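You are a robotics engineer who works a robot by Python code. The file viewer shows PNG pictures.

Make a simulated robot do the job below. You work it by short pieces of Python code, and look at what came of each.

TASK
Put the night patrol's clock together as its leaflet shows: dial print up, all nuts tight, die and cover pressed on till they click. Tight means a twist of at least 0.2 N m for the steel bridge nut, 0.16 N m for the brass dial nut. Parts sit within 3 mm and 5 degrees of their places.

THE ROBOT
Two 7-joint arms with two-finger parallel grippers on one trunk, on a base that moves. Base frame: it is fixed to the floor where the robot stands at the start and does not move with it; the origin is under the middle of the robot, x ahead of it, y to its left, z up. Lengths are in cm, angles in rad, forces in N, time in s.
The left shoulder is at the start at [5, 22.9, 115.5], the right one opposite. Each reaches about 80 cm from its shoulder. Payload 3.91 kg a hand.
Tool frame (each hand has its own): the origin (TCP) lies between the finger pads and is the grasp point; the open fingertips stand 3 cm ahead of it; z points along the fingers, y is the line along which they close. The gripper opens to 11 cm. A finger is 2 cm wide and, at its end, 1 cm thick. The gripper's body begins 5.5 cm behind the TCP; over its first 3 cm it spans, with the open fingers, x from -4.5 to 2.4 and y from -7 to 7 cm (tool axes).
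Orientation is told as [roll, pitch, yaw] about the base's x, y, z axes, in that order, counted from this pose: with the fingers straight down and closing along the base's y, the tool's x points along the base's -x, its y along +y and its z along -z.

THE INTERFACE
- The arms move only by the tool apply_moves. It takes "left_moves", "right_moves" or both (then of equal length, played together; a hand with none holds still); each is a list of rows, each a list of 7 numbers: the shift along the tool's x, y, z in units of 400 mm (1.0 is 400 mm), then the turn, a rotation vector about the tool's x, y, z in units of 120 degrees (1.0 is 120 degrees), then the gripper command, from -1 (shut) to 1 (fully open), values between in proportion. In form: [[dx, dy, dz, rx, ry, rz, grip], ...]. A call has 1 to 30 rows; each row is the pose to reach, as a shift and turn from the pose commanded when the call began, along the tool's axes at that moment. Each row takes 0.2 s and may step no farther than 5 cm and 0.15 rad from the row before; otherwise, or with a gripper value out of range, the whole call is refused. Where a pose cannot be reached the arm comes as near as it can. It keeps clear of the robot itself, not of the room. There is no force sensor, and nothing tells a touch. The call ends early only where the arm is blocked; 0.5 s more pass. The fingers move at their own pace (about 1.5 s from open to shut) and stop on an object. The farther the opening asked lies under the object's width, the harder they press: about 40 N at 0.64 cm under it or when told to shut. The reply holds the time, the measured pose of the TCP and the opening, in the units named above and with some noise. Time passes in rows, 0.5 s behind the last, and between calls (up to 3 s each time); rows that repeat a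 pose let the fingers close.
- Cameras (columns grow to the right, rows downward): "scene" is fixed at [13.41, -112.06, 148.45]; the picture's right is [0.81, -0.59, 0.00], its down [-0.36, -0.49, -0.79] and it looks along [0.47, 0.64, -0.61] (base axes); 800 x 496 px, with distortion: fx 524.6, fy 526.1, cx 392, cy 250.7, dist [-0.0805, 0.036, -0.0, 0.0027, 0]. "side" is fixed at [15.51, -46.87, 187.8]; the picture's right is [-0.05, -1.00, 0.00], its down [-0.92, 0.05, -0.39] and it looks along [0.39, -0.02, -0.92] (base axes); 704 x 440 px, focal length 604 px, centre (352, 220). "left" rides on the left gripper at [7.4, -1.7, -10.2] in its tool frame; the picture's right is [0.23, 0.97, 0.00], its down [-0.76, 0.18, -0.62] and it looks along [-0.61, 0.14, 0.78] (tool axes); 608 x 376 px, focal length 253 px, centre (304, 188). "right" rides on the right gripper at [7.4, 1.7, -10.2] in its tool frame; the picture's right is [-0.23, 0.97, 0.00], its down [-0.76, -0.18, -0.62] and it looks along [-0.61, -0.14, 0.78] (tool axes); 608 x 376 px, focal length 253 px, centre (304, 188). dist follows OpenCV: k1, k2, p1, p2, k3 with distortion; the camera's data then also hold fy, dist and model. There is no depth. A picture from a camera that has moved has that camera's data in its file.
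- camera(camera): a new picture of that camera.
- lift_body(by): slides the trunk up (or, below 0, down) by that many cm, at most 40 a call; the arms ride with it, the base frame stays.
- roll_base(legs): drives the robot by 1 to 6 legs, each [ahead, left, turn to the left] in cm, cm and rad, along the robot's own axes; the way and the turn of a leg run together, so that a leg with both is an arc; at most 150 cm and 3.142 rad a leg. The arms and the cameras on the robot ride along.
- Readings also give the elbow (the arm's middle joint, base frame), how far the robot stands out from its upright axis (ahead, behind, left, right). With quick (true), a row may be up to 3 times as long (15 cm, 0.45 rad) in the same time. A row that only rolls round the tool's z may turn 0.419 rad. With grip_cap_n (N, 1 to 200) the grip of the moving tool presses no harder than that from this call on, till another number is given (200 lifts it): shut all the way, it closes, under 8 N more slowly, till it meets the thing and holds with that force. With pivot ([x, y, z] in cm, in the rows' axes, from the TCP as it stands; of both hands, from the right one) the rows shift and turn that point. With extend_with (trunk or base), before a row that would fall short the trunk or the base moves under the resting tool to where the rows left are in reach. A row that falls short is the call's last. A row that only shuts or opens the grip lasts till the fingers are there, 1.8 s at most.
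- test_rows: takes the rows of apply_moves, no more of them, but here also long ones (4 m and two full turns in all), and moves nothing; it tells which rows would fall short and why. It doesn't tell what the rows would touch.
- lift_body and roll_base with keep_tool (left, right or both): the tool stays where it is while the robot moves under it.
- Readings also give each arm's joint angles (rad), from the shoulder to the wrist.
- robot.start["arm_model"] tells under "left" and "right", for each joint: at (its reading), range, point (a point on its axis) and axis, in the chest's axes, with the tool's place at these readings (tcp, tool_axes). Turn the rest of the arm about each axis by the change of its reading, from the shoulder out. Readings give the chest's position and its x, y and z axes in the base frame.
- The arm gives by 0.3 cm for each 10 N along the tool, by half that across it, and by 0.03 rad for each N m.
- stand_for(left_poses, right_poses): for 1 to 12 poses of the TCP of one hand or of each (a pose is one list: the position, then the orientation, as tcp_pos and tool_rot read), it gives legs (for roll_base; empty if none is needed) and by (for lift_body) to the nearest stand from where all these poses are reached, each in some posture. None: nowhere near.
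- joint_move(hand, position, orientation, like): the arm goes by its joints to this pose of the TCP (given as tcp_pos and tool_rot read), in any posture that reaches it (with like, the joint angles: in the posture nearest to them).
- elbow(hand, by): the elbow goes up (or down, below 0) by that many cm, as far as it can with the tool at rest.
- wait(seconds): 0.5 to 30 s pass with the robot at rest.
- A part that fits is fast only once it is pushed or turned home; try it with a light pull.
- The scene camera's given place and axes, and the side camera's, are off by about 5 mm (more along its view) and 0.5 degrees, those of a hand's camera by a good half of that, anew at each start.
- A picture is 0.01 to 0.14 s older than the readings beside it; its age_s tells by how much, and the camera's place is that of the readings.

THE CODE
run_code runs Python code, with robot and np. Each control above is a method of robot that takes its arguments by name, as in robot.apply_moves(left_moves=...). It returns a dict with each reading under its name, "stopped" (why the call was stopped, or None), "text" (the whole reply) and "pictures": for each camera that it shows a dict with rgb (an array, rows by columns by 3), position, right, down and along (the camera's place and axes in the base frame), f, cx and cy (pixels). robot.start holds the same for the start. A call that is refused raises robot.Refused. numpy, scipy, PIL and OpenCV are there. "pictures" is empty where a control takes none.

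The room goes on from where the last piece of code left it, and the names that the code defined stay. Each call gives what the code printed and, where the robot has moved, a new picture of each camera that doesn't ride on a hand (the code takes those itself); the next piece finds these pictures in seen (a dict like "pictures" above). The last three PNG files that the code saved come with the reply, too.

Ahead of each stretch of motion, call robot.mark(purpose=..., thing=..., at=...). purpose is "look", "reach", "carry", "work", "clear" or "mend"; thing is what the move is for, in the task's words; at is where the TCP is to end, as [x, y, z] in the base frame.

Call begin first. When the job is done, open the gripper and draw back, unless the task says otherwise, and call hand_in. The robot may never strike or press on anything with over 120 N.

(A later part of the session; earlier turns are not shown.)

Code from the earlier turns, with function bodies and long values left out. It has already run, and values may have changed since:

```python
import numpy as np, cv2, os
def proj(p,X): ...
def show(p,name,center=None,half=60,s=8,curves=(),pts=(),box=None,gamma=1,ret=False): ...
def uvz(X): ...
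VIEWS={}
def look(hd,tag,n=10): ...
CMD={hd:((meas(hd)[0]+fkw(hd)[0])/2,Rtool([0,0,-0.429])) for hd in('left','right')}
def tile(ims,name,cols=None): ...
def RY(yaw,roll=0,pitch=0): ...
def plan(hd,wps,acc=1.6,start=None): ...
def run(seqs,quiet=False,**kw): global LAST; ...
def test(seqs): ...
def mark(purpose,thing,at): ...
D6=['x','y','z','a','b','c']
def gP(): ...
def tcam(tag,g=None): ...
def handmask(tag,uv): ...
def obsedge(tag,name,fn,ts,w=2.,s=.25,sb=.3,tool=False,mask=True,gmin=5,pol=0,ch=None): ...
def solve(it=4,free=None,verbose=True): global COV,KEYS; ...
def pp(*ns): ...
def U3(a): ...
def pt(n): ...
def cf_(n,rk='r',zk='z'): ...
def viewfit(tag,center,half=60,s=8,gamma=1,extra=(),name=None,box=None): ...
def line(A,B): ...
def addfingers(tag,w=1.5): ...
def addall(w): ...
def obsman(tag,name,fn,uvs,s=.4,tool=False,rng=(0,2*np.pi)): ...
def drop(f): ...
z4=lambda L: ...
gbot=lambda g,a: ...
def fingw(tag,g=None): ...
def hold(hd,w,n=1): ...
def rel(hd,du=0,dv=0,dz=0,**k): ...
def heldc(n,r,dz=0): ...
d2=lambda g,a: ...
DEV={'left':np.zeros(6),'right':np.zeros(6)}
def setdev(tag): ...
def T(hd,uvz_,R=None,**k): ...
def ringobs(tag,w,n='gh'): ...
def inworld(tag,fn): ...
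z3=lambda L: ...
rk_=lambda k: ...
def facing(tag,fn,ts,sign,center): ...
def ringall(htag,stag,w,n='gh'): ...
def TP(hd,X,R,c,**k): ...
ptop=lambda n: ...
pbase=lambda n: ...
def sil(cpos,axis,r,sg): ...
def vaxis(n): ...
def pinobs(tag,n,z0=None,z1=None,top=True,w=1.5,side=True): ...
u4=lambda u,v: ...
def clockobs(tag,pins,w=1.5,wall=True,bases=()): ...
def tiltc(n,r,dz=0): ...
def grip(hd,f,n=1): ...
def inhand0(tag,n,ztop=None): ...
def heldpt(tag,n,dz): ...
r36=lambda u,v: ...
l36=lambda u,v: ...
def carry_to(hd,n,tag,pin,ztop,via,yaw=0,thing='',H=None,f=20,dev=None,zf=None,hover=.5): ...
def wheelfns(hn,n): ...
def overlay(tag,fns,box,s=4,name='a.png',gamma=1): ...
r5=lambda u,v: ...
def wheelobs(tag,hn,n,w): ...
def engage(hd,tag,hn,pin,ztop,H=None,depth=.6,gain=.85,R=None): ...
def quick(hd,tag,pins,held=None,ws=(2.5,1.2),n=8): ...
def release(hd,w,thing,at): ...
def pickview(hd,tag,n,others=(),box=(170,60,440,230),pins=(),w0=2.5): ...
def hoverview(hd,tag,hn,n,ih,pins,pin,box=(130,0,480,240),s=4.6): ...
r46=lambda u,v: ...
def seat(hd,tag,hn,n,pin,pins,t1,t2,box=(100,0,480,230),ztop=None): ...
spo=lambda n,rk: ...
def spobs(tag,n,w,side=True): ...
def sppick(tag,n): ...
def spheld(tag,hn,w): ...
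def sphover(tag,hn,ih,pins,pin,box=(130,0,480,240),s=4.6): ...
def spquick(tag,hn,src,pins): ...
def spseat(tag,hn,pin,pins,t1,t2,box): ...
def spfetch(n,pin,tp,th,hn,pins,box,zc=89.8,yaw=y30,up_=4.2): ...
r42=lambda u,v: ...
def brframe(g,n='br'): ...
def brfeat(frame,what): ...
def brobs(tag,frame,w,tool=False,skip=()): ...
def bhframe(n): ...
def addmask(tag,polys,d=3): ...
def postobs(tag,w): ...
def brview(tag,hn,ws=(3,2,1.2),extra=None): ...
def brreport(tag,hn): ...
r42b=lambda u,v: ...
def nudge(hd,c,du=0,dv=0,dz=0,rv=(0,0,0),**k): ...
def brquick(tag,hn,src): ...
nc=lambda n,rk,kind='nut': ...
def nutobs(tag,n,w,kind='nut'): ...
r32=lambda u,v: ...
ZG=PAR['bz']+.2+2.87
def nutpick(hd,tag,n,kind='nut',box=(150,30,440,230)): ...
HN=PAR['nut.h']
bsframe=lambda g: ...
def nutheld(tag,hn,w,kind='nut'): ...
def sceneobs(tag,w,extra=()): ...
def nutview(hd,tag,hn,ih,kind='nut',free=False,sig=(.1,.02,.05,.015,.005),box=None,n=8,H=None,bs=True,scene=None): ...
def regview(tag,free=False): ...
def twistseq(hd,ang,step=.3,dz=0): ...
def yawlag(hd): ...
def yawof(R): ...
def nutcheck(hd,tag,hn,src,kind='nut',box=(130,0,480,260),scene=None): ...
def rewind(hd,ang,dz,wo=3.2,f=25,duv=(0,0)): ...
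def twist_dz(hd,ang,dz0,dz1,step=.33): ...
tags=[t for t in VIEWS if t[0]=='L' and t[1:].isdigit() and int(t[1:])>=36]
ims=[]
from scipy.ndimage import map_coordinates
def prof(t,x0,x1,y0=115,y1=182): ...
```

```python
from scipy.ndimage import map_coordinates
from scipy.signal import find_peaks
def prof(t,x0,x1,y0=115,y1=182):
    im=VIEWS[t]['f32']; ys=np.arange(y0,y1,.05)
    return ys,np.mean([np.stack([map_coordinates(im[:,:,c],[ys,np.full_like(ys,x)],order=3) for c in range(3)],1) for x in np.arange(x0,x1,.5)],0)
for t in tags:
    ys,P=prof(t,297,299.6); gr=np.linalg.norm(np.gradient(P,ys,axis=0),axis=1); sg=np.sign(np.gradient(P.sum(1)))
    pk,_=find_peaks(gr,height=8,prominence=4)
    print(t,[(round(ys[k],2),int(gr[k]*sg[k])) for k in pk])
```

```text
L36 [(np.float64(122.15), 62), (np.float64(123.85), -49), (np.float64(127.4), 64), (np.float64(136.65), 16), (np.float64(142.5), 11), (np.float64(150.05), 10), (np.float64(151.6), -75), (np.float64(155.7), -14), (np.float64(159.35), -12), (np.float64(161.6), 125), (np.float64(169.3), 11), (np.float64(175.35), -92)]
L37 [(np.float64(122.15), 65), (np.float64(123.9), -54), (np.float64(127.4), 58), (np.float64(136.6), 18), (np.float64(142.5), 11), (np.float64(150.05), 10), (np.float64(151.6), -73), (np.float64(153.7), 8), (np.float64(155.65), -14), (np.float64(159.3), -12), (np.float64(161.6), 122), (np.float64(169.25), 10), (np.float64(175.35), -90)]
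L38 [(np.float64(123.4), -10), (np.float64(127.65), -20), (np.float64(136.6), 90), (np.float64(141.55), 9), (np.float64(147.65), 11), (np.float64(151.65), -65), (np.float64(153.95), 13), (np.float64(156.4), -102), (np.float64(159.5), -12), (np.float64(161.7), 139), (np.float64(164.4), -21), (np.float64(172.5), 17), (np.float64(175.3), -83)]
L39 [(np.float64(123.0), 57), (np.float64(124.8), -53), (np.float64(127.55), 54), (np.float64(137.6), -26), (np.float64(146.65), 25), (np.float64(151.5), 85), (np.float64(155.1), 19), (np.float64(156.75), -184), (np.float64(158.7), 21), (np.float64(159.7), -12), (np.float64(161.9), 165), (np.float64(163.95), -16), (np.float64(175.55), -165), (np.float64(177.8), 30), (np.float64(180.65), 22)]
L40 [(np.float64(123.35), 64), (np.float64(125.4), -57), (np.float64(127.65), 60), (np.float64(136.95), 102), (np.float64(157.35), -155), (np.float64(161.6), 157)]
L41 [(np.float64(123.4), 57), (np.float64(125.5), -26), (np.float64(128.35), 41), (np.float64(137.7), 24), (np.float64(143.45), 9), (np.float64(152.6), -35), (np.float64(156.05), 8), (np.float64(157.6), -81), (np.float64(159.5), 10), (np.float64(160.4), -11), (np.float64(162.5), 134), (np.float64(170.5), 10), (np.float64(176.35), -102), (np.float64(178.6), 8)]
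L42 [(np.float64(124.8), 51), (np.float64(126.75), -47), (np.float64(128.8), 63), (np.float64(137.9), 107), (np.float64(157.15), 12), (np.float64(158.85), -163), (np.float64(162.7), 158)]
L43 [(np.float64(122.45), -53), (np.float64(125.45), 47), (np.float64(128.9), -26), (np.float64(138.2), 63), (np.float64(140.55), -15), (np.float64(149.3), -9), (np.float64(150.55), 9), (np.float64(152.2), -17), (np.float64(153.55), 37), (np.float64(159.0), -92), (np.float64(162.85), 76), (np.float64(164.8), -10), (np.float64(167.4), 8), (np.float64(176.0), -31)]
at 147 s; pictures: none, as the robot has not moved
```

```python
def edges(t):
    ys,P=prof(t,297,299.6); gr=np.linalg.norm(np.gradient(P,ys,axis=0),axis=1); sg=np.sign(np.gradient(P.sum(1)))
    pk,_=find_peaks(gr,height=15,prominence=8)
    print(t,' '.join(f'{ys[k]:.2f}({int(gr[k]*sg[k])})' for k in pk))
run({'left':twist_dz('left',np.radians(181),0,.03)}); print(yawlag('left'))
look('left','L44',8); edges('L42'); edges('L44')
ims=[show(VIEWS[t],None,box=(262,108,336,192),s=8,ret=True)[0] for t in('L42','L44')]; tile(ims,'a.png')
```

```text
left t 149.1 cmd [60.063 -9.75  90.305] meas-cmd [0.19 0.02 0.1 ] fk-cmd [0.17 0.06 0.11] rot [-0.001  0.002 -0.003] fkrot [-0.     0.001 -0.005] open 2.38 q [1.731, 0.319, -1.946, 2.114, -1.606, 1.215, -2.911] elb [ 64.  18. 120.] chest z 115.84
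[-0.003 -0.005]
L42 124.80(51) 126.75(-47) 128.80(63) 137.90(107) 158.85(-163) 162.70(158)
L44 125.55(76) 127.45(-63) 128.90(54) 137.90(104) 152.40(-98) 153.70(88) 158.15(17) 159.70(-202) 162.65(155)
at 149 s; pictures: scene, side, a.png
```

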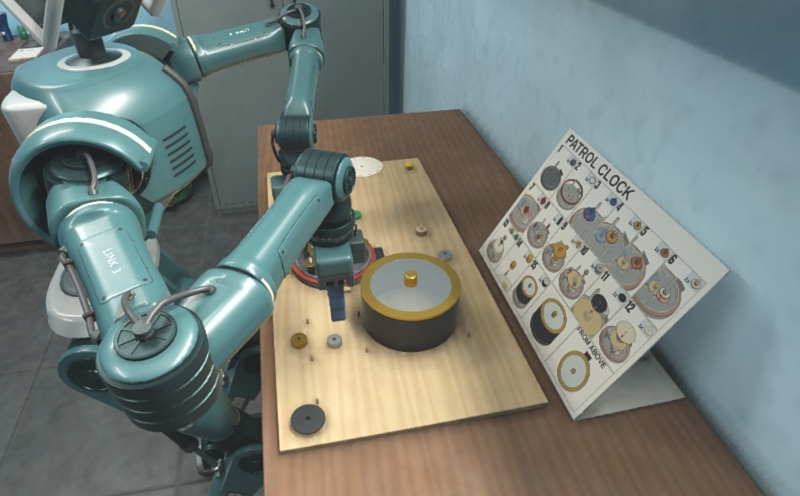

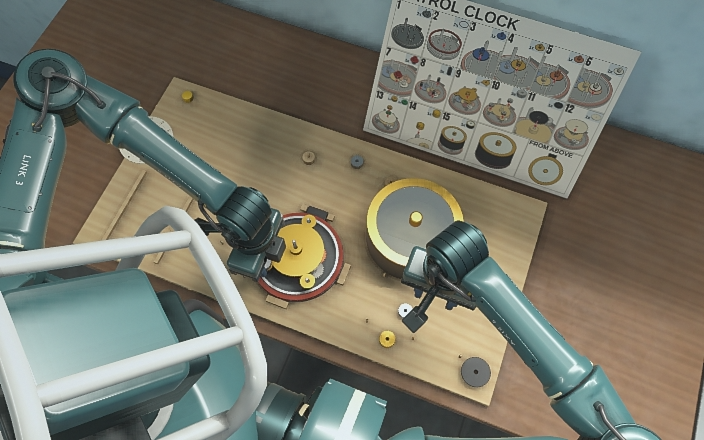

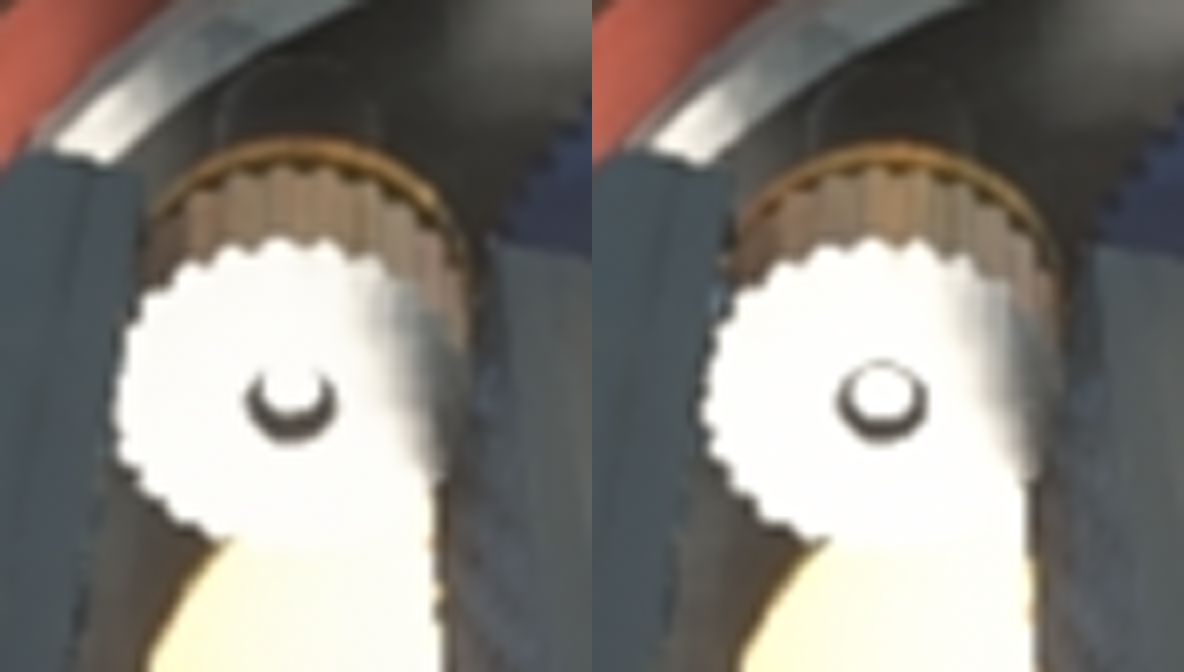

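```python
rewind('left',np.radians(331),.14)
grip('left',25)
print('lag0',yawlag('left'))
look('left','L45',8); edges('L45')
for i,a in enumerate((150,90,91)):
    run({'left':twist_dz('left',np.radians(a),.08*(i==0),a/3600)}); lg=yawlag('left'); print(lg)
    look('left','L46%s'%'abc'[i],8); edges('L46%s'%'abc'[i])
    if lg.mean()>.006: break
ims=[show(VIEWS[t],None,box=(262,108,336,192),s=6,ret=True)[0] for t in('L45','L46a','L46b','L46c') if t in VIEWS]; tile(ims,'a.png')
```

```text
left t 153.2 cmd [60.063 -9.75  90.445] meas-cmd [ 0.15 -0.01 -0.04] fk-cmd [ 0.15  0.02 -0.04] rot [-0.003 -0.002 -0.   ] fkrot [-0.003 -0.001  0.002] open 3.19 q [1.621, 0.353, -1.848, 2.115, -1.67, 1.323, 2.869] elb [ 64.  19. 117.] chest z 115.95
left t 154.1 cmd [60.063 -9.75  90.445] meas-cmd [ 0.17 -0.02 -0.04] fk-cmd [ 0.15  0.02 -0.04] rot [-0.003 -0.002  0.002] fkrot [-0.003 -0.001  0.002] open 2.41 q [1.621, 0.353, -1.848, 2.115, -1.67, 1.323, 2.869] elb [ 64.  19. 117.] chest z 115.95
lag0 [0.002 0.002]
L45 124.45(75) 126.40(-38) 127.85(38) 152.45(-53) 154.25(18) 158.85(-41) 162.30(142) 175.70(-92)
left t 156.3 cmd [60.063 -9.75  90.324] meas-cmd [0.18 0.14 0.08] fk-cmd [0.04 0.1  0.11] rot [ 0.003  0.001 -0.003] fkrot [ 0.005  0.002 -0.003] open 2.37 q [1.681, 0.33, -1.915, 2.107, -1.635, 1.257, 0.246] elb [ 64.  18. 119.] chest z 116.31
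[-0.003 -0.003]
L46a 122.50(-55) 125.50(54) 128.05(-31) 137.25(60) 152.20(-53) 153.60(80) 159.60(-115) 162.40(111) 175.65(-39)
left t 158.0 cmd [60.063 -9.75  90.299] meas-cmd [0.2  0.1  0.07] fk-cmd [0.06 0.04 0.08] rot [ 0.006 -0.001 -0.006] fkrot [ 0.005 -0.001 -0.008] open 2.37 q [1.709, 0.318, -1.939, 2.107, -1.621, 1.23, -1.325] elb [ 64.  18. 120.] chest z 116.2
[-0.006 -0.008]
L46b 125.35(73) 128.55(33) 137.65(-26) 147.75(17) 150.50(46) 152.30(-63) 153.65(109) 160.00(-163) 162.20(195) 176.00(-150) 178.45(20)
left t 159.5 cmd [60.063 -9.75  90.273] meas-cmd [ 0.06 -0.09  0.12] fk-cmd [ 0.14 -0.04  0.26] rot [-0.005 -0.006 -0.006] fkrot [-0.003 -0.003 -0.005] open 2.37 q [1.737, 0.312, -1.962, 2.114, -1.614, 1.199, -2.904] elb [ 64.  18. 120.] chest z 116.26
[-0.006 -0.005]
L46c 125.70(69) 128.80(25) 137.25(104) 152.35(-151) 153.70(138) 160.35(-181) 162.40(200)
at 159 s; pictures: scene, side, a.png
```

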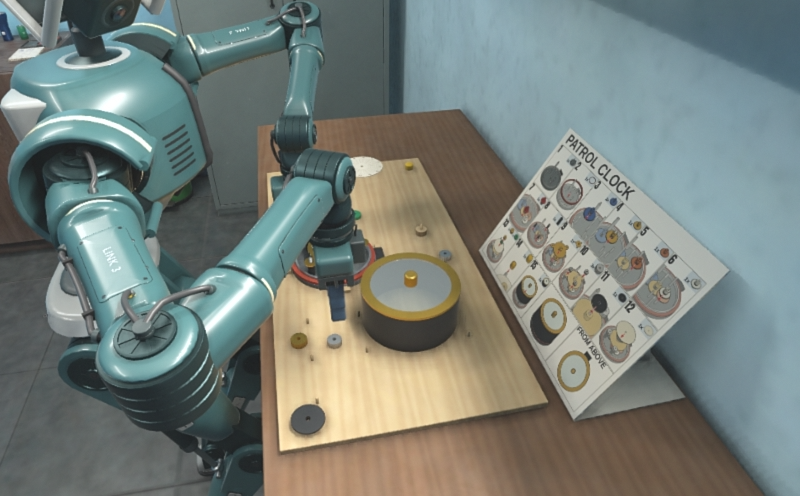

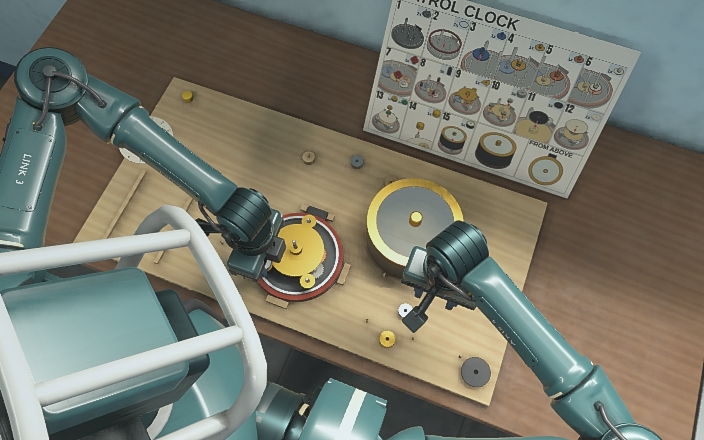

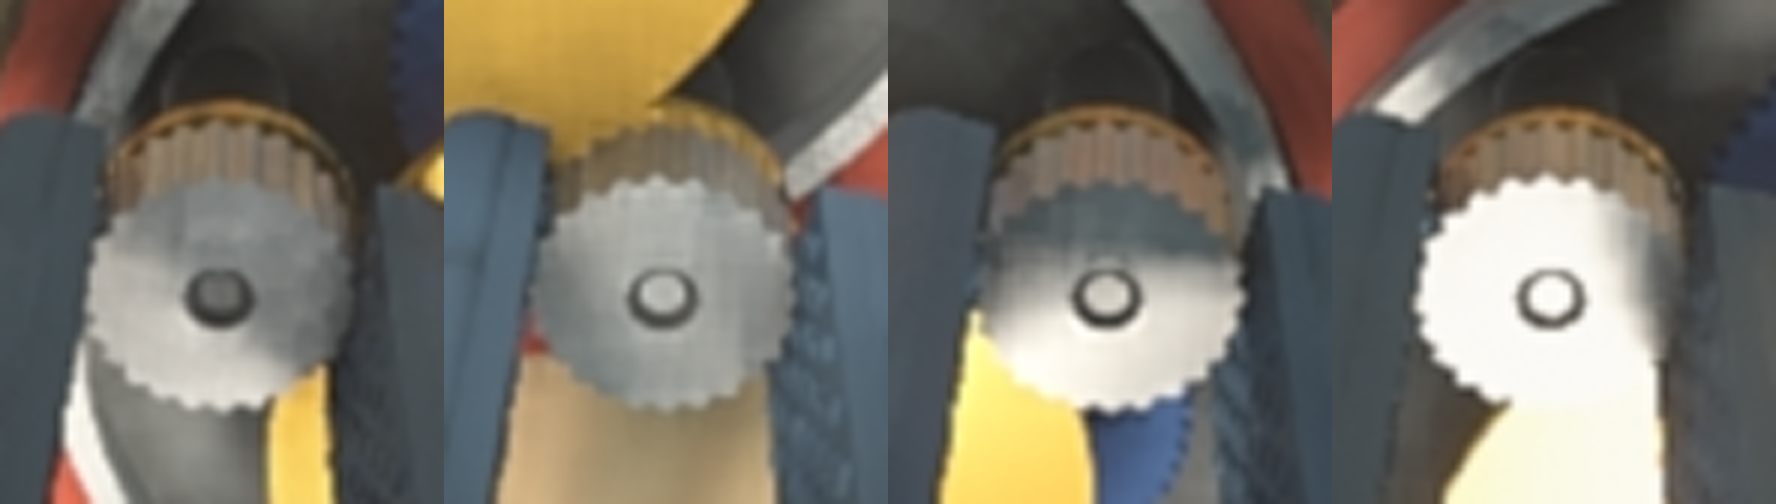

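```python
rewind('left',np.radians(270),.16)
grip('left',25)
print('lag0',yawlag('left'))
look('left','L47',8); edges('L47'); tg=['L47']
for i,a in enumerate((100,50,50,70)):
    run({'left':twist_dz('left',np.radians(a),.06*(i==0),a/3600)}); lg=yawlag('left'); print(lg)
    tg.append('L48'+'abcd'[i]); look('left',tg[-1],8); edges(tg[-1])
    if lg.mean()>.003: break
ims=[show(VIEWS[t],None,box=(262,108,336,192),s=6,ret=True)[0] for t in tg]; tile(ims,'a.png',3)
```

```text
left t 163.0 cmd [60.063 -9.75  90.433] meas-cmd [ 0.16  0.13 -0.01] fk-cmd [ 0.18 -0.03  0.06] rot [-0.001 -0.003  0.003] fkrot [-0.002 -0.001  0.002] open 3.21 q [1.677, 0.337, -1.89, 2.115, -1.635, 1.276, 1.808] elb [ 64.  19. 118.] chest z 115.77
left t 163.8 cmd [60.063 -9.75  90.433] meas-cmd [ 0.16  0.17 -0.01] fk-cmd [0.23 0.06 0.07] rot [-0.001 -0.003 -0.003] fkrot [-0.    -0.002 -0.001] open 2.35 q [1.677, 0.339, -1.89, 2.115, -1.635, 1.278, 1.803] elb [ 64.  19. 118.] chest z 115.77
lag0 [-0.003 -0.001]
L47 124.55(53) 126.35(46) 128.55(-22) 137.60(57) 152.40(-78) 154.40(47) 160.25(-99) 162.40(122) 164.30(-19) 175.35(21)
left t 165.6 cmd [60.063 -9.75  90.346] meas-cmd [0.13 0.14 0.04] fk-cmd [ 0.17 -0.11  0.1 ] rot [-0.002  0.005 -0.005] fkrot [-0.003  0.002 -0.004] open 2.33 q [1.686, 0.332, -1.916, 2.112, -1.637, 1.248, 0.056] elb [ 64.  19. 119.] chest z 116.21
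[-0.005 -0.004]
L48a 116.45(-39) 125.55(56) 128.85(-28) 137.50(52) 152.50(-69) 154.45(77) 160.45(-85) 162.50(82) 175.40(26)
left t 166.7 cmd [60.063 -9.75  90.332] meas-cmd [ 0.1   0.01 -0.09] fk-cmd [ 0.05  0.12 -0.04] rot [ 0.001 -0.002  0.007] fkrot [-0.    -0.001  0.007] open 2.36 q [1.709, 0.323, -1.936, 2.112, -1.625, 1.23, -0.803] elb [ 64.  18. 120.] chest z 116.02
[0.007 0.007]
L48b 126.15(66) 127.60(-23) 128.85(30) 137.70(-19) 152.55(-57) 154.55(51) 160.55(-70) 162.65(79) 176.05(-48)
at 167 s; pictures: scene, side, a.png
```

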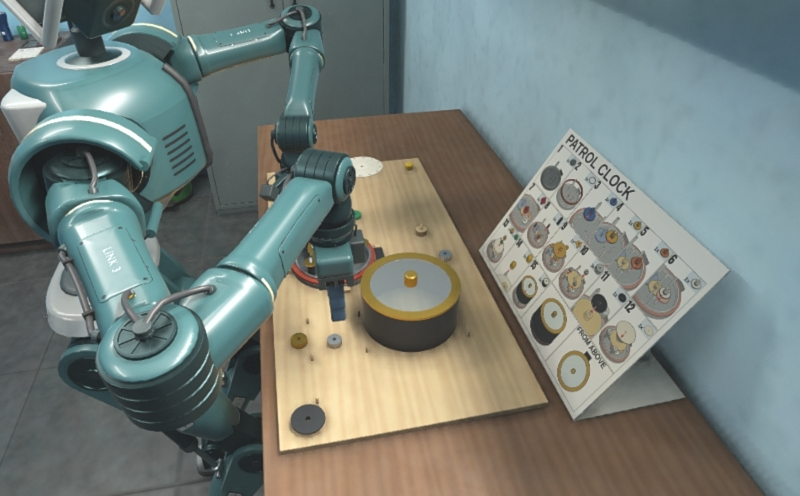

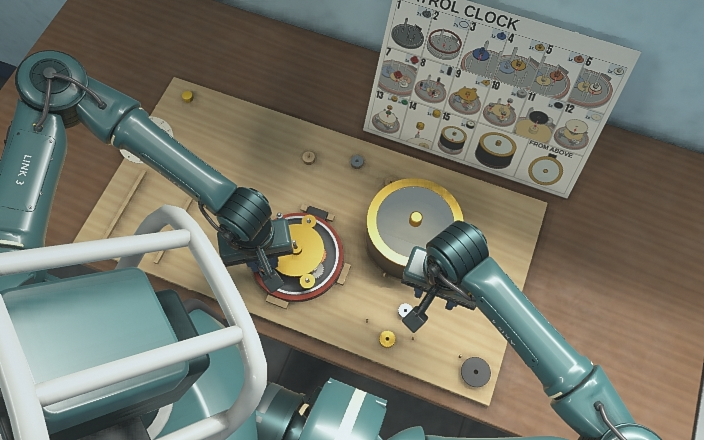

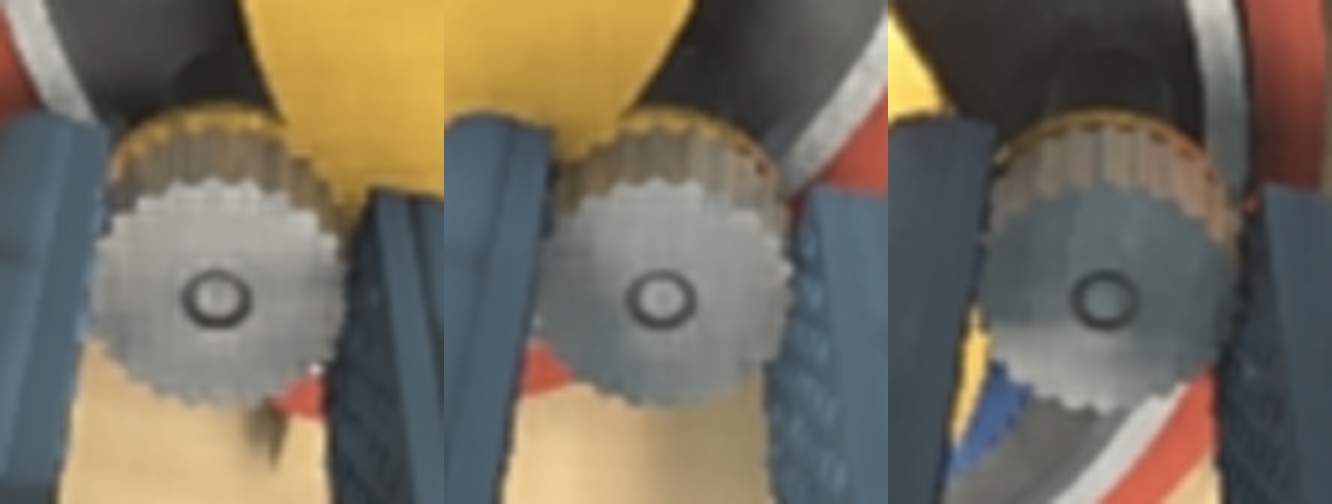

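```python
grip('left',40,2); print(yawlag('left')); look('left','L49a',8)
run({'left':twistseq('left',np.radians(20),step=.1)}); print(yawlag('left')); look('left','L49b',8)
def knurl(t,hn='n3',ro=1.2):
    # phase of the knurl on the top face's rim, in the tool frame
    p=VIEWS[t]; c=tcam(t); im=p['f32'].mean(2); out=[]
    a=np.linspace(0,2*np.pi,720,endpoint=False); g=gP(); x,y,z,_,_=g(hn,'xyzab')
    X=np.c_[x+ro*np.cos(a),y+ro*np.sin(a),np.full_like(a,z)]; uv=proj(c,X); v=map_coordinates(im,[uv[:,1],uv[:,0]],order=3)
    from scipy.ndimage import gaussian_filter1d as gf
    v=v-gf(v,15,mode='wrap'); m=np.abs(np.cos(a))>.6
    for n in(20,24,28,30): s=(v*np.exp(-1j*n*a))[m].mean(); out.append(f'{n}:{abs(s):.1f}@{np.degrees(np.angle(s))/n:.1f}')
    print(t,*out)
for t in('L47','L48a','L48b','L49a','L49b'): knurl(t)
ims=[show(VIEWS[t],None,box=(262,108,336,192),s=7,ret=True)[0] for t in('L48b','L49a','L49b')]; tile(ims,'a.png',3)
```

```text
left t 167.1 cmd [60.063 -9.75  90.332] meas-cmd [ 0.1   0.01 -0.09] fk-cmd [-0.01  0.13 -0.04] rot [ 0.001 -0.001  0.004] fkrot [ 0.    -0.001  0.003] open 2.34 q [1.709, 0.323, -1.936, 2.114, -1.625, 1.23, -0.805] elb [ 64.  18. 120.] chest z 116.02
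[0.004 0.003]
left t 168.4 cmd [60.063 -9.75  90.332] meas-cmd [ 0.07  0.   -0.1 ] fk-cmd [-0.03  0.11 -0.05] rot [ 0.003 -0.001  0.006] fkrot [0.001 0.    0.007] open 2.35 q [1.709, 0.321, -1.936, 2.112, -1.623, 1.23, -1.15] elb [ 64.  18. 120.] chest z 116.02
[0.006 0.007]
L47 20:3.1@8.7 24:5.2@0.1 28:1.5@5.7 30:1.2@-5.5
L48a 20:2.5@-7.6 24:3.0@1.2 28:0.7@4.0 30:0.1@3.7
L48b 20:2.7@-4.0 24:1.3@-5.4 28:1.6@-4.2 30:1.2@-0.4
L49a 20:3.0@-3.4 24:1.1@-6.2 28:2.1@-3.8 30:1.2@-0.4
L49b 20:1.0@-8.1 24:2.6@-0.3 28:1.8@2.0 30:0.6@-1.7
at 168 s; pictures: scene, side, a.png
```

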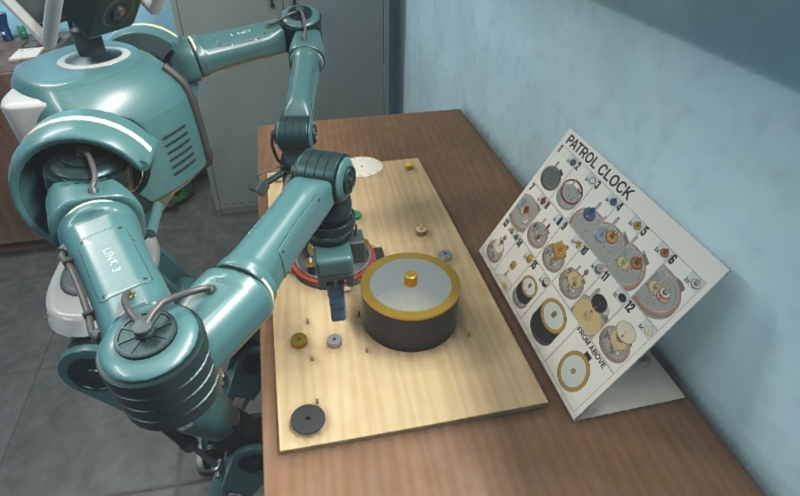

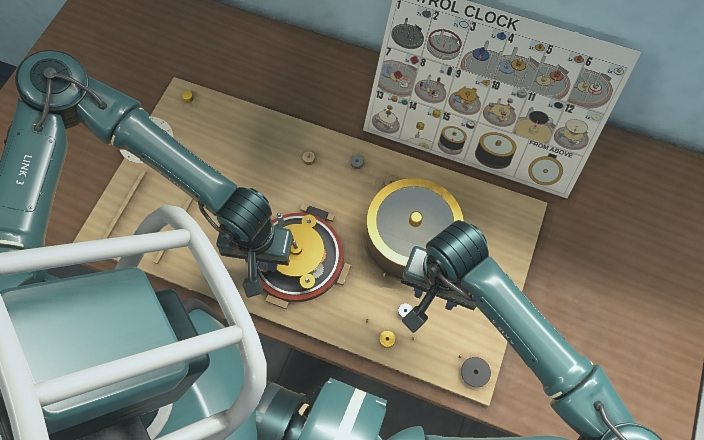

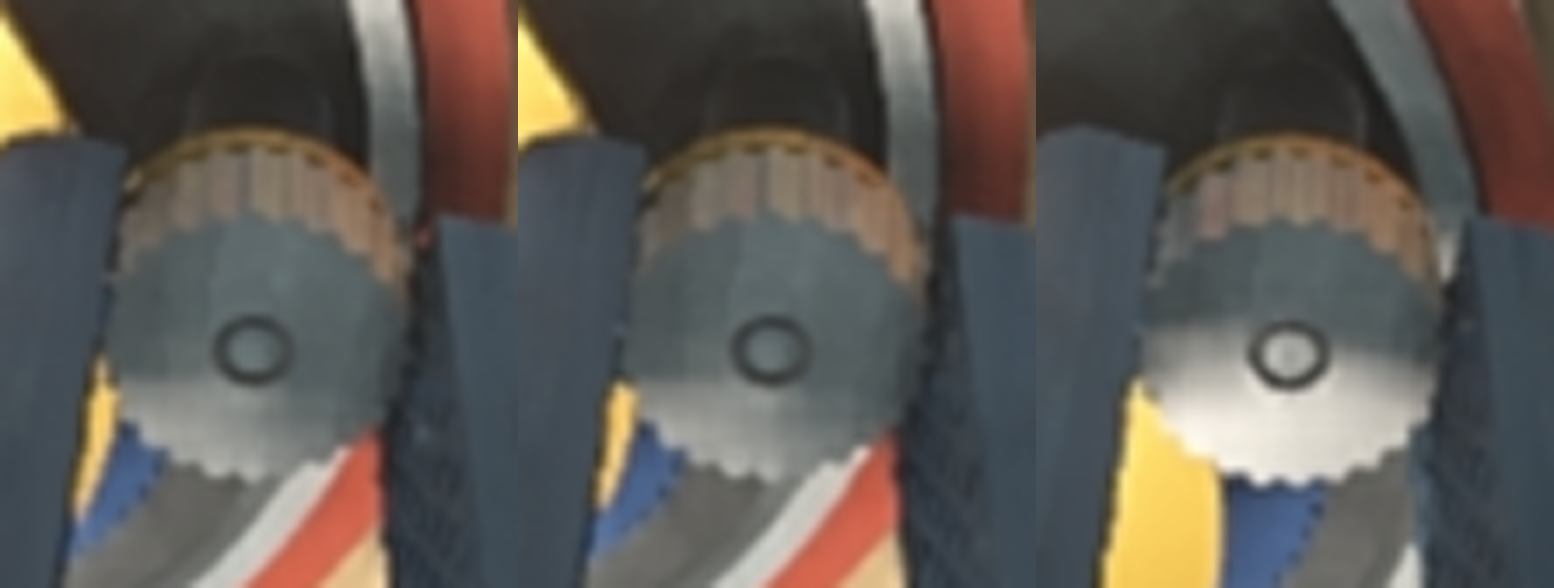

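```python
from scipy.ndimage import gaussian_filter1d as gf
def rim(t,hn='n3',ro=1.2,dz=0):
    p=VIEWS[t]; c=tcam(t); im=p['f32'].mean(2)
    a=np.linspace(0,2*np.pi,720,endpoint=False); g=gP(); x,y,z,_,_=g(hn,'xyzab')
    X=np.c_[x+ro*np.cos(a),y+ro*np.sin(a),np.full_like(a,z+dz)]; uv=proj(c,X); v=map_coordinates(im,[uv[:,1],uv[:,0]],order=3)
    return a,v
ims=[]
TT=('L42','L44','L46a','L46b','L46c','L47','L48a','L48b','L49a','L49b')
for t in TT:
    st=np.array([rim(t,ro=r)[1] for r in np.arange(.95,1.45,.01)]); st=np.roll(st,90,1)
    ims.append(cv2.resize(np.clip(st,0,255).astype(np.uint8),None,fx=2.4,fy=1.8)[:,:,None].repeat(3,2))
    a,v=rim(t); v=v-gf(v,15,mode='wrap'); m=np.abs(np.cos(a))>.5
    print(t,' '.join(f'{n}:{abs((v*np.exp(-1j*n*a))[m].mean()):.1f}' for n in range(18,31)))
tile(ims,'a.png',1)
```

```text
L42 18:0.7 19:0.5 20:2.8 21:6.5 22:5.6 23:6.7 24:9.5 25:5.3 26:4.0 27:3.9 28:2.6 29:2.2 30:1.5
L44 18:0.6 19:0.9 20:0.6 21:4.7 22:5.6 23:5.4 24:10.9 25:6.0 26:5.1 27:4.4 28:1.3 29:1.6 30:1.3
L46a 18:1.5 19:0.5 20:2.9 21:1.4 22:2.2 23:1.1 24:5.5 25:2.0 26:2.8 27:1.4 28:1.2 29:1.2 30:0.4
L46b 18:0.5 19:2.6 20:3.0 21:4.5 22:4.1 23:7.7 24:3.2 25:5.8 26:2.0 27:1.9 28:0.4 29:0.7 30:0.8
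L46c 18:1.2 19:0.8 20:2.0 21:5.2 22:4.7 23:3.4 24:10.1 25:4.5 26:4.0 27:5.1 28:2.8 29:1.3 30:0.9
L47 18:0.1 19:0.9 20:2.9 21:1.8 22:0.5 23:5.3 24:5.0 25:4.9 26:3.0 27:1.6 28:1.6 29:1.6 30:0.7
L48a 18:1.1 19:0.6 20:2.5 21:1.0 22:0.7 23:4.1 24:3.1 25:4.2 26:1.9 27:1.2 28:1.0 29:0.9 30:0.5
L48b 18:1.3 19:0.8 20:3.0 21:4.2 22:1.9 23:4.4 24:0.6 25:2.9 26:2.8 27:2.9 28:1.7 29:0.3 30:1.3
L49a 18:1.2 19:1.3 20:3.4 21:5.2 22:2.0 23:4.0 24:0.7 25:2.6 26:3.1 27:3.4 28:2.2 29:0.1 30:1.3
L49b 18:0.3 19:0.7 20:1.0 21:2.3 22:1.6 23:5.1 24:2.6 25:3.9 26:3.3 27:1.8 28:1.5 29:0.8 30:1.0
at 168 s; pictures: a.png
```

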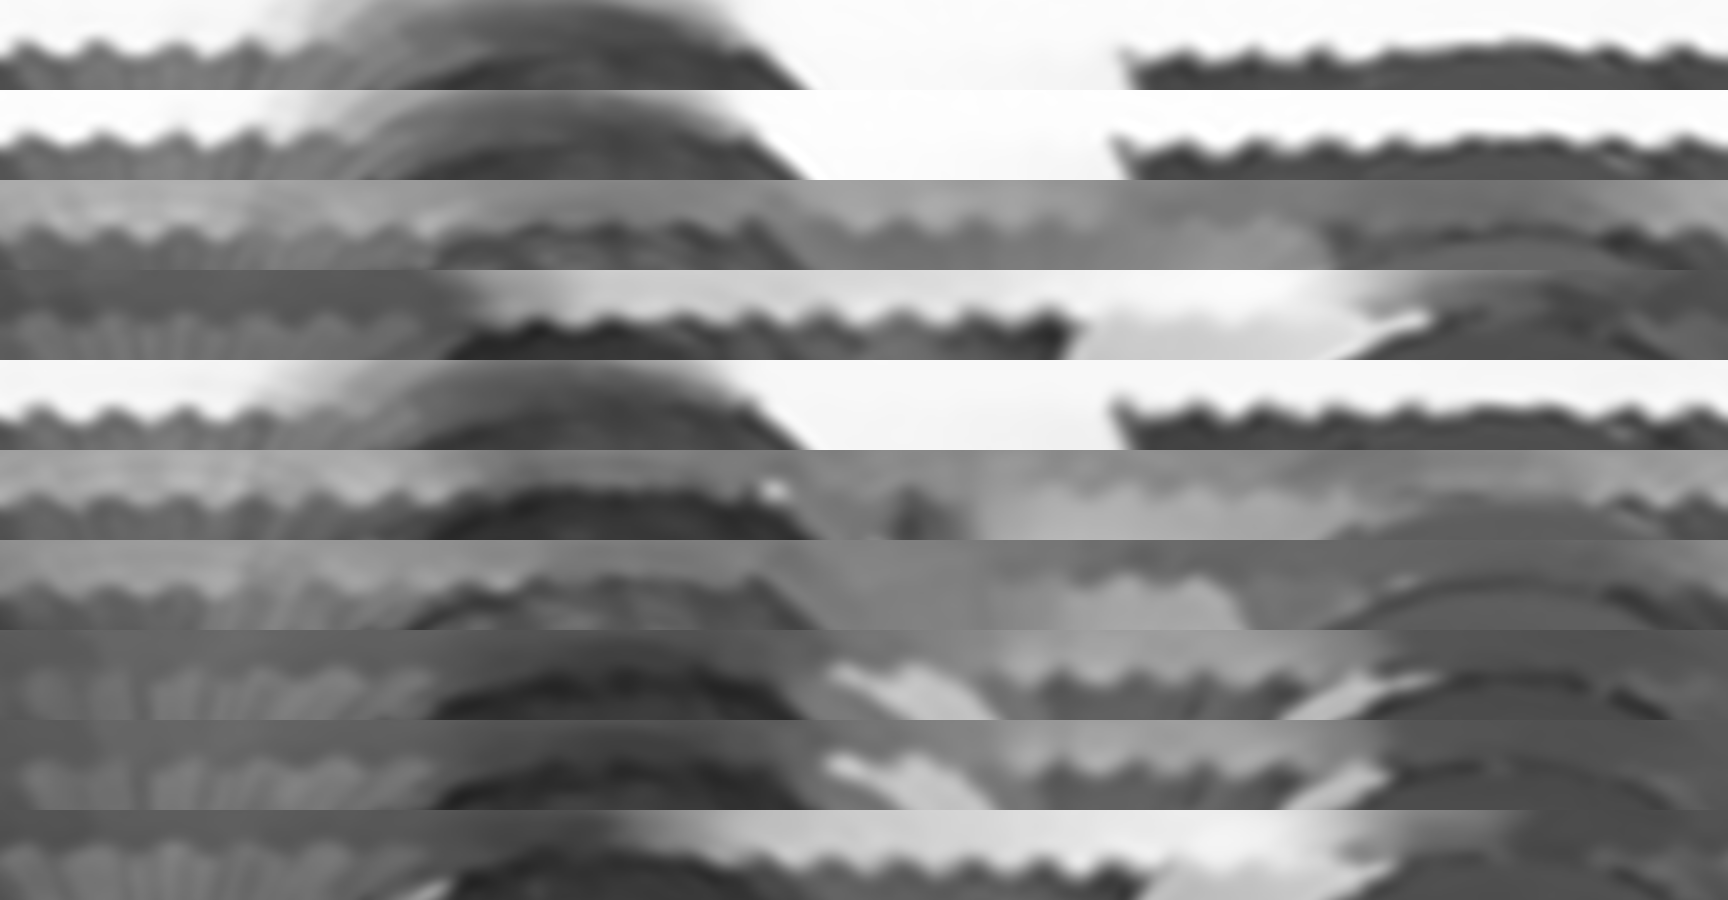

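```python
def kphase(t,hn='n3',ro=1.2,n=24,lo=-40,hi=30):
    a,v=rim(t,hn,ro); v=v-gf(v,15,mode='wrap'); d=(np.degrees(a)+180)%360-180; out=[]
    for (l,h) in((-45,35),(120,200)):
        dd=(np.degrees(a)-l)%360; m=dd<h-l; w=np.sin(np.pi*dd[m]/(h-l))**2
        s=(v[m]*w*np.exp(-1j*n*a[m])).sum()/w.sum(); out.append(f'{abs(s):.1f}@{-np.degrees(np.angle(s))/n:.1f}')
    print(t,*out)
run({'left':twistseq('left',np.radians(7),step=.1)}); print(yawlag('left')); look('left','L49c',8)
for t in('L48b','L49a','L49b','L49c'): kphase(t)
ims=[]
for t in('L49a','L49b','L49c'):
    st=np.array([rim(t,ro=r)[1] for r in np.arange(.95,1.45,.01)]); st=np.roll(st,90,1)
    ims.append(cv2.resize(np.clip(st,0,255).astype(np.uint8),None,fx=2.4,fy=1.8)[:,:,None].repeat(3,2))
tile(ims,'a.png',1)
```

```text
left t 169.3 cmd [60.063 -9.75  90.332] meas-cmd [ 0.11  0.02 -0.1 ] fk-cmd [ 0.02  0.12 -0.04] rot [ 0.002 -0.002  0.009] fkrot [0.001 0.    0.011] open 2.3 q [1.709, 0.323, -1.936, 2.112, -1.623, 1.23, -1.271] elb [ 64.  18. 120.] chest z 116.02
[0.009 0.011]
L48b 3.9@-5.8 4.2@2.3
L49a 4.2@-5.9 3.4@1.6
L49b 4.0@6.2 11.2@-0.3
L49c 5.6@-1.1 14.5@-7.4
at 169 s; pictures: scene, side, a.png
```

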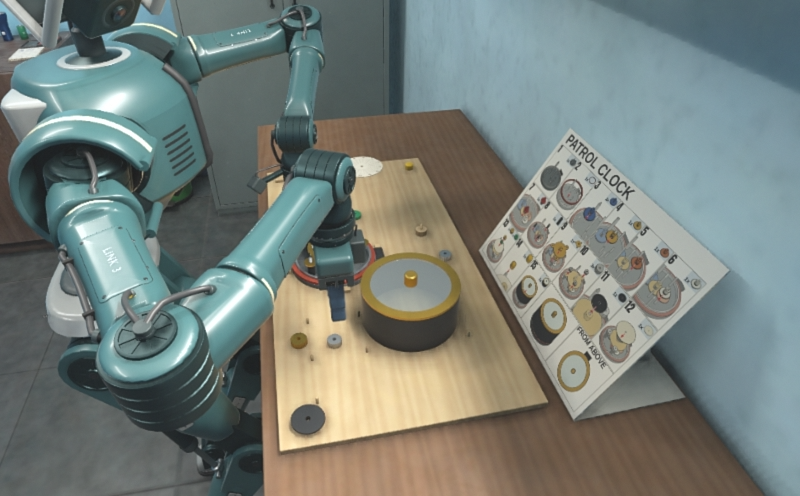

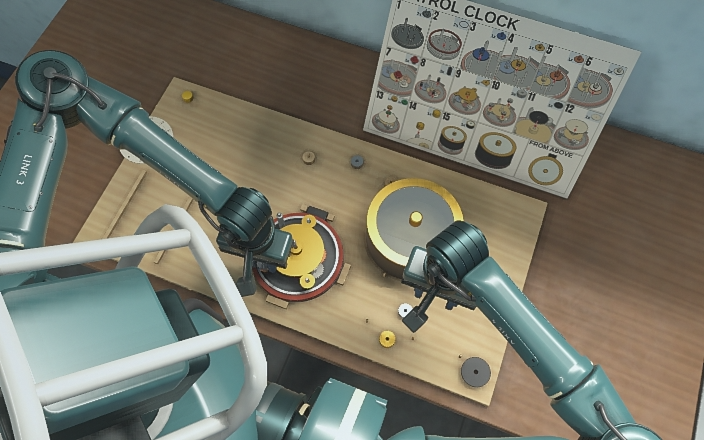

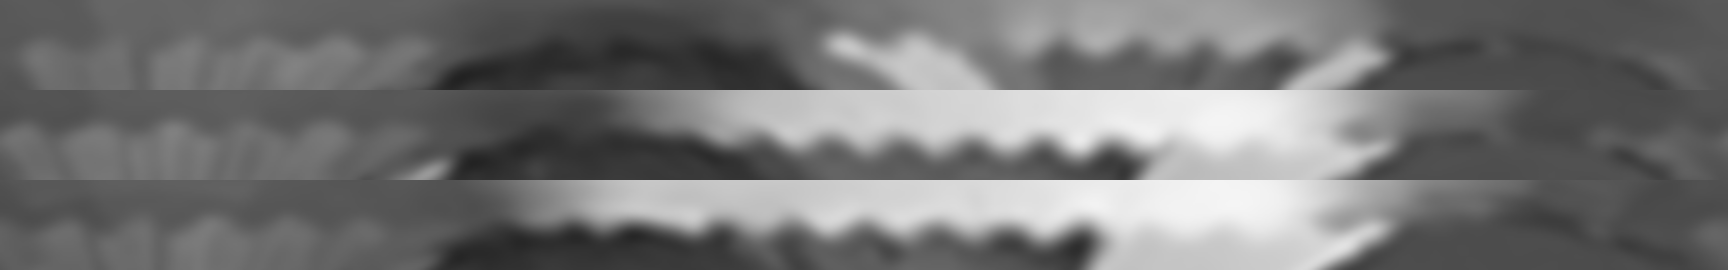

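```python
print(yawof(CMD['left'][1]),gP()('snut2','uvz'),gP()('oleft',D6),ZG,HN)
nu,nv=gP()('snut2','uv')
DEV['left']=gP()('oleft',D6)
start=(CMD['left'][0],CMD['left'][1],3.9)
wps=[rel('left',0,0,5.8,r=2,w=3.9),T('left',(78,-14.5,96.2),RY(30),r=5),T('left',(nu,nv,92),RY(50),r=2.5),T('left',(nu,nv,88.2),RY(50),v=2)]
s=plan('left',wps,start=start); print(len(s)); test({'left':s})
```

```text
4.999990935459675 [ 86.812 -16.736  84.326] [ 0.05  -0.011  0.015  0.001  0.     0.   ] 86.26787592178597 1.1253153393969277
24
24 rows: left hand would fall short: row 12, 13, 14, 15, 16 (row 12: joint 7 at its end (1 is at the shoulder); short by 1.3 cm and 0.105 rad; another posture of the arm reaches the last pose; with extend_with the robot looks for a place from which the rows are in reach)
at 169 s; pictures: scene, side
```

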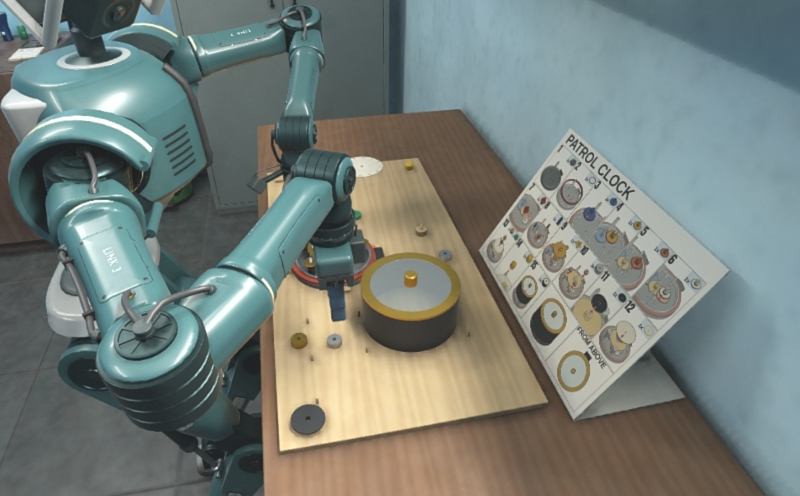

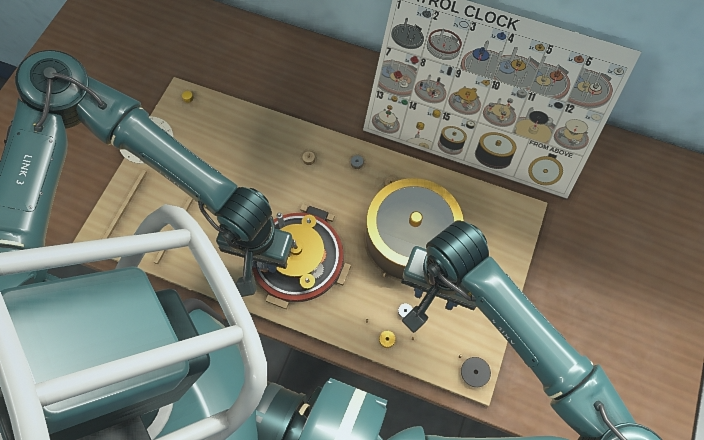

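```python
for i in(9,10,11,12,15,16,17): print(i+1,uvz(s[i][0]),yawof(s[i][1]))
for yw in(0,50,90):
  for zz in(92,90):
    wps=[rel('left',0,0,5.4,r=2,w=3.9),T('left',(73,-13.5,95.6),RY(yw*.6),r=5),T('left',(nu-1,nv,zz),RY(yw),r=2.),T('left',(nu,nv,88.2),RY(yw),v=2)]
    s=plan('left',wps,start=start); print(yw,zz,end=' '); test({'left':s})
```

```text
10 [ 72.852 -13.154  96.17 ] -56.58853607362772
11 [ 74.507 -13.593  96.13 ] -64.60568587110988
12 [ 76.138 -14.023  95.967] -72.6228354695168
13 [ 77.742 -14.443  95.679] -80.63998488507221
16 [ 81.09  -15.306  94.641] -57.58548233195295
17 [ 82.17  -15.582  94.172] -49.56832988187923
18 [ 83.242 -15.854  93.662] -41.55117728129347
0 92 11 rows: every row is in reach
0 90 11 rows: every row is in reach
50 92 24 rows: left hand would fall short: row 13, 14, 15 (row 13: joint 7 at its end (1 is at the shoulder); short by 1.4 cm and 0.14 rad; another posture of the arm reaches the last pose; with extend_with the robot looks for a place from which the rows are in reach)
50 90 24 rows: left hand would fall short: row 13, 14, 15 (row 13: joint 7 at its end (1 is at the shoulder); short by 0.8 cm and 0.087 rad; another posture of the arm reaches the last pose; with extend_with the robot looks for a place from which the rows are in reach)
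90 92 36 rows: left hand would fall short: row 12, 13, 14, 15, 16, 17, 18, 19, 20, 21, 22, 23, 24, 25, 26, 27, 28, 29, 30 (row 12: joint 7 at its end (1 is at the shoulder); short by 0.8 cm and 0.157 rad; another posture of the arm reaches the last pose; with extend_with the robot looks for a place from which the rows are in reach)
90 90 36 rows: left hand would fall short: row 12, 13, 14, 15, 16, 17, 18, 19, 20, 21, 22, 23, 24, 25, 26, 27, 28, 29, 30 (row 12: joint 7 at its end (1 is at the shoulder); short by 0.6 cm and 0.122 rad; another posture of the arm reaches the last pose; with extend_with the robot looks for a place from which the rows are in reach)
at 169 s; pictures: scene, side
```

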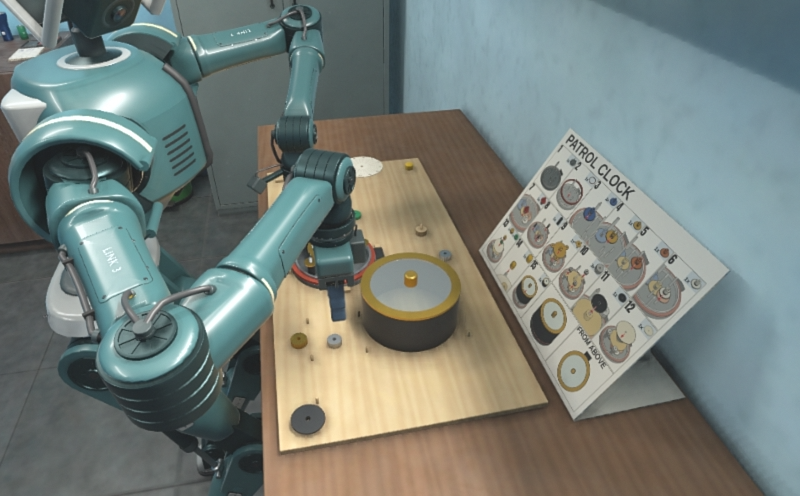

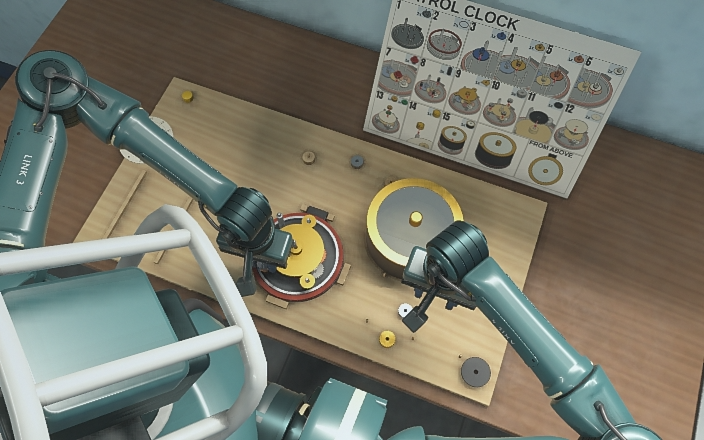

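```python
RD=lambda d,roll=0,pitch=0: RY(np.radians(d),roll,pitch); rad=np.radians
wps=[rel('left',0,0,5.8,r=2,w=3.9),T('left',(75,-13.8,96),RD(28),r=5),T('left',(nu-.5,nv,91.5),RD(50),r=2.),T('left',(nu,nv,88.2),RD(50),v=2)]
s=plan('left',wps,start=start); t=test({'left':s})
if 'every row' in t:
    release('left',3.9,'steel bridge nut',U3([60.26,-9.7,96]))
    mark('reach','second steel nut',U3([nu,nv,ZG]))
    run({'left':s})
    c=nutpick('left','L50','snut2')
```

```text
11 rows: every row is in reach
left t 172.5 cmd [ 86.762 -16.747  88.185] meas-cmd [0.05 0.1  0.1 ] fk-cmd [ 0.2  -0.04 -0.1 ] rot [0.004 0.004 0.   ] fkrot [ 0.002  0.004 -0.001] open 3.9 q [1.494, -0.218, -1.873, 0.532, -1.358, 1.365, -1.532] elb [ 64.   2. 113.] chest z 115.77
snut2 u=86.823(0.018) v=-16.735(0.012) z=84.322(0.013)
dev left [0.056 0.092 0.042] [ 0.002  0.003 -0.   ] true [ 86.818 -16.654  88.226]
in tool [ 0.053 -0.066  3.904]
at 173 s; pictures: scene, side, a.png
```

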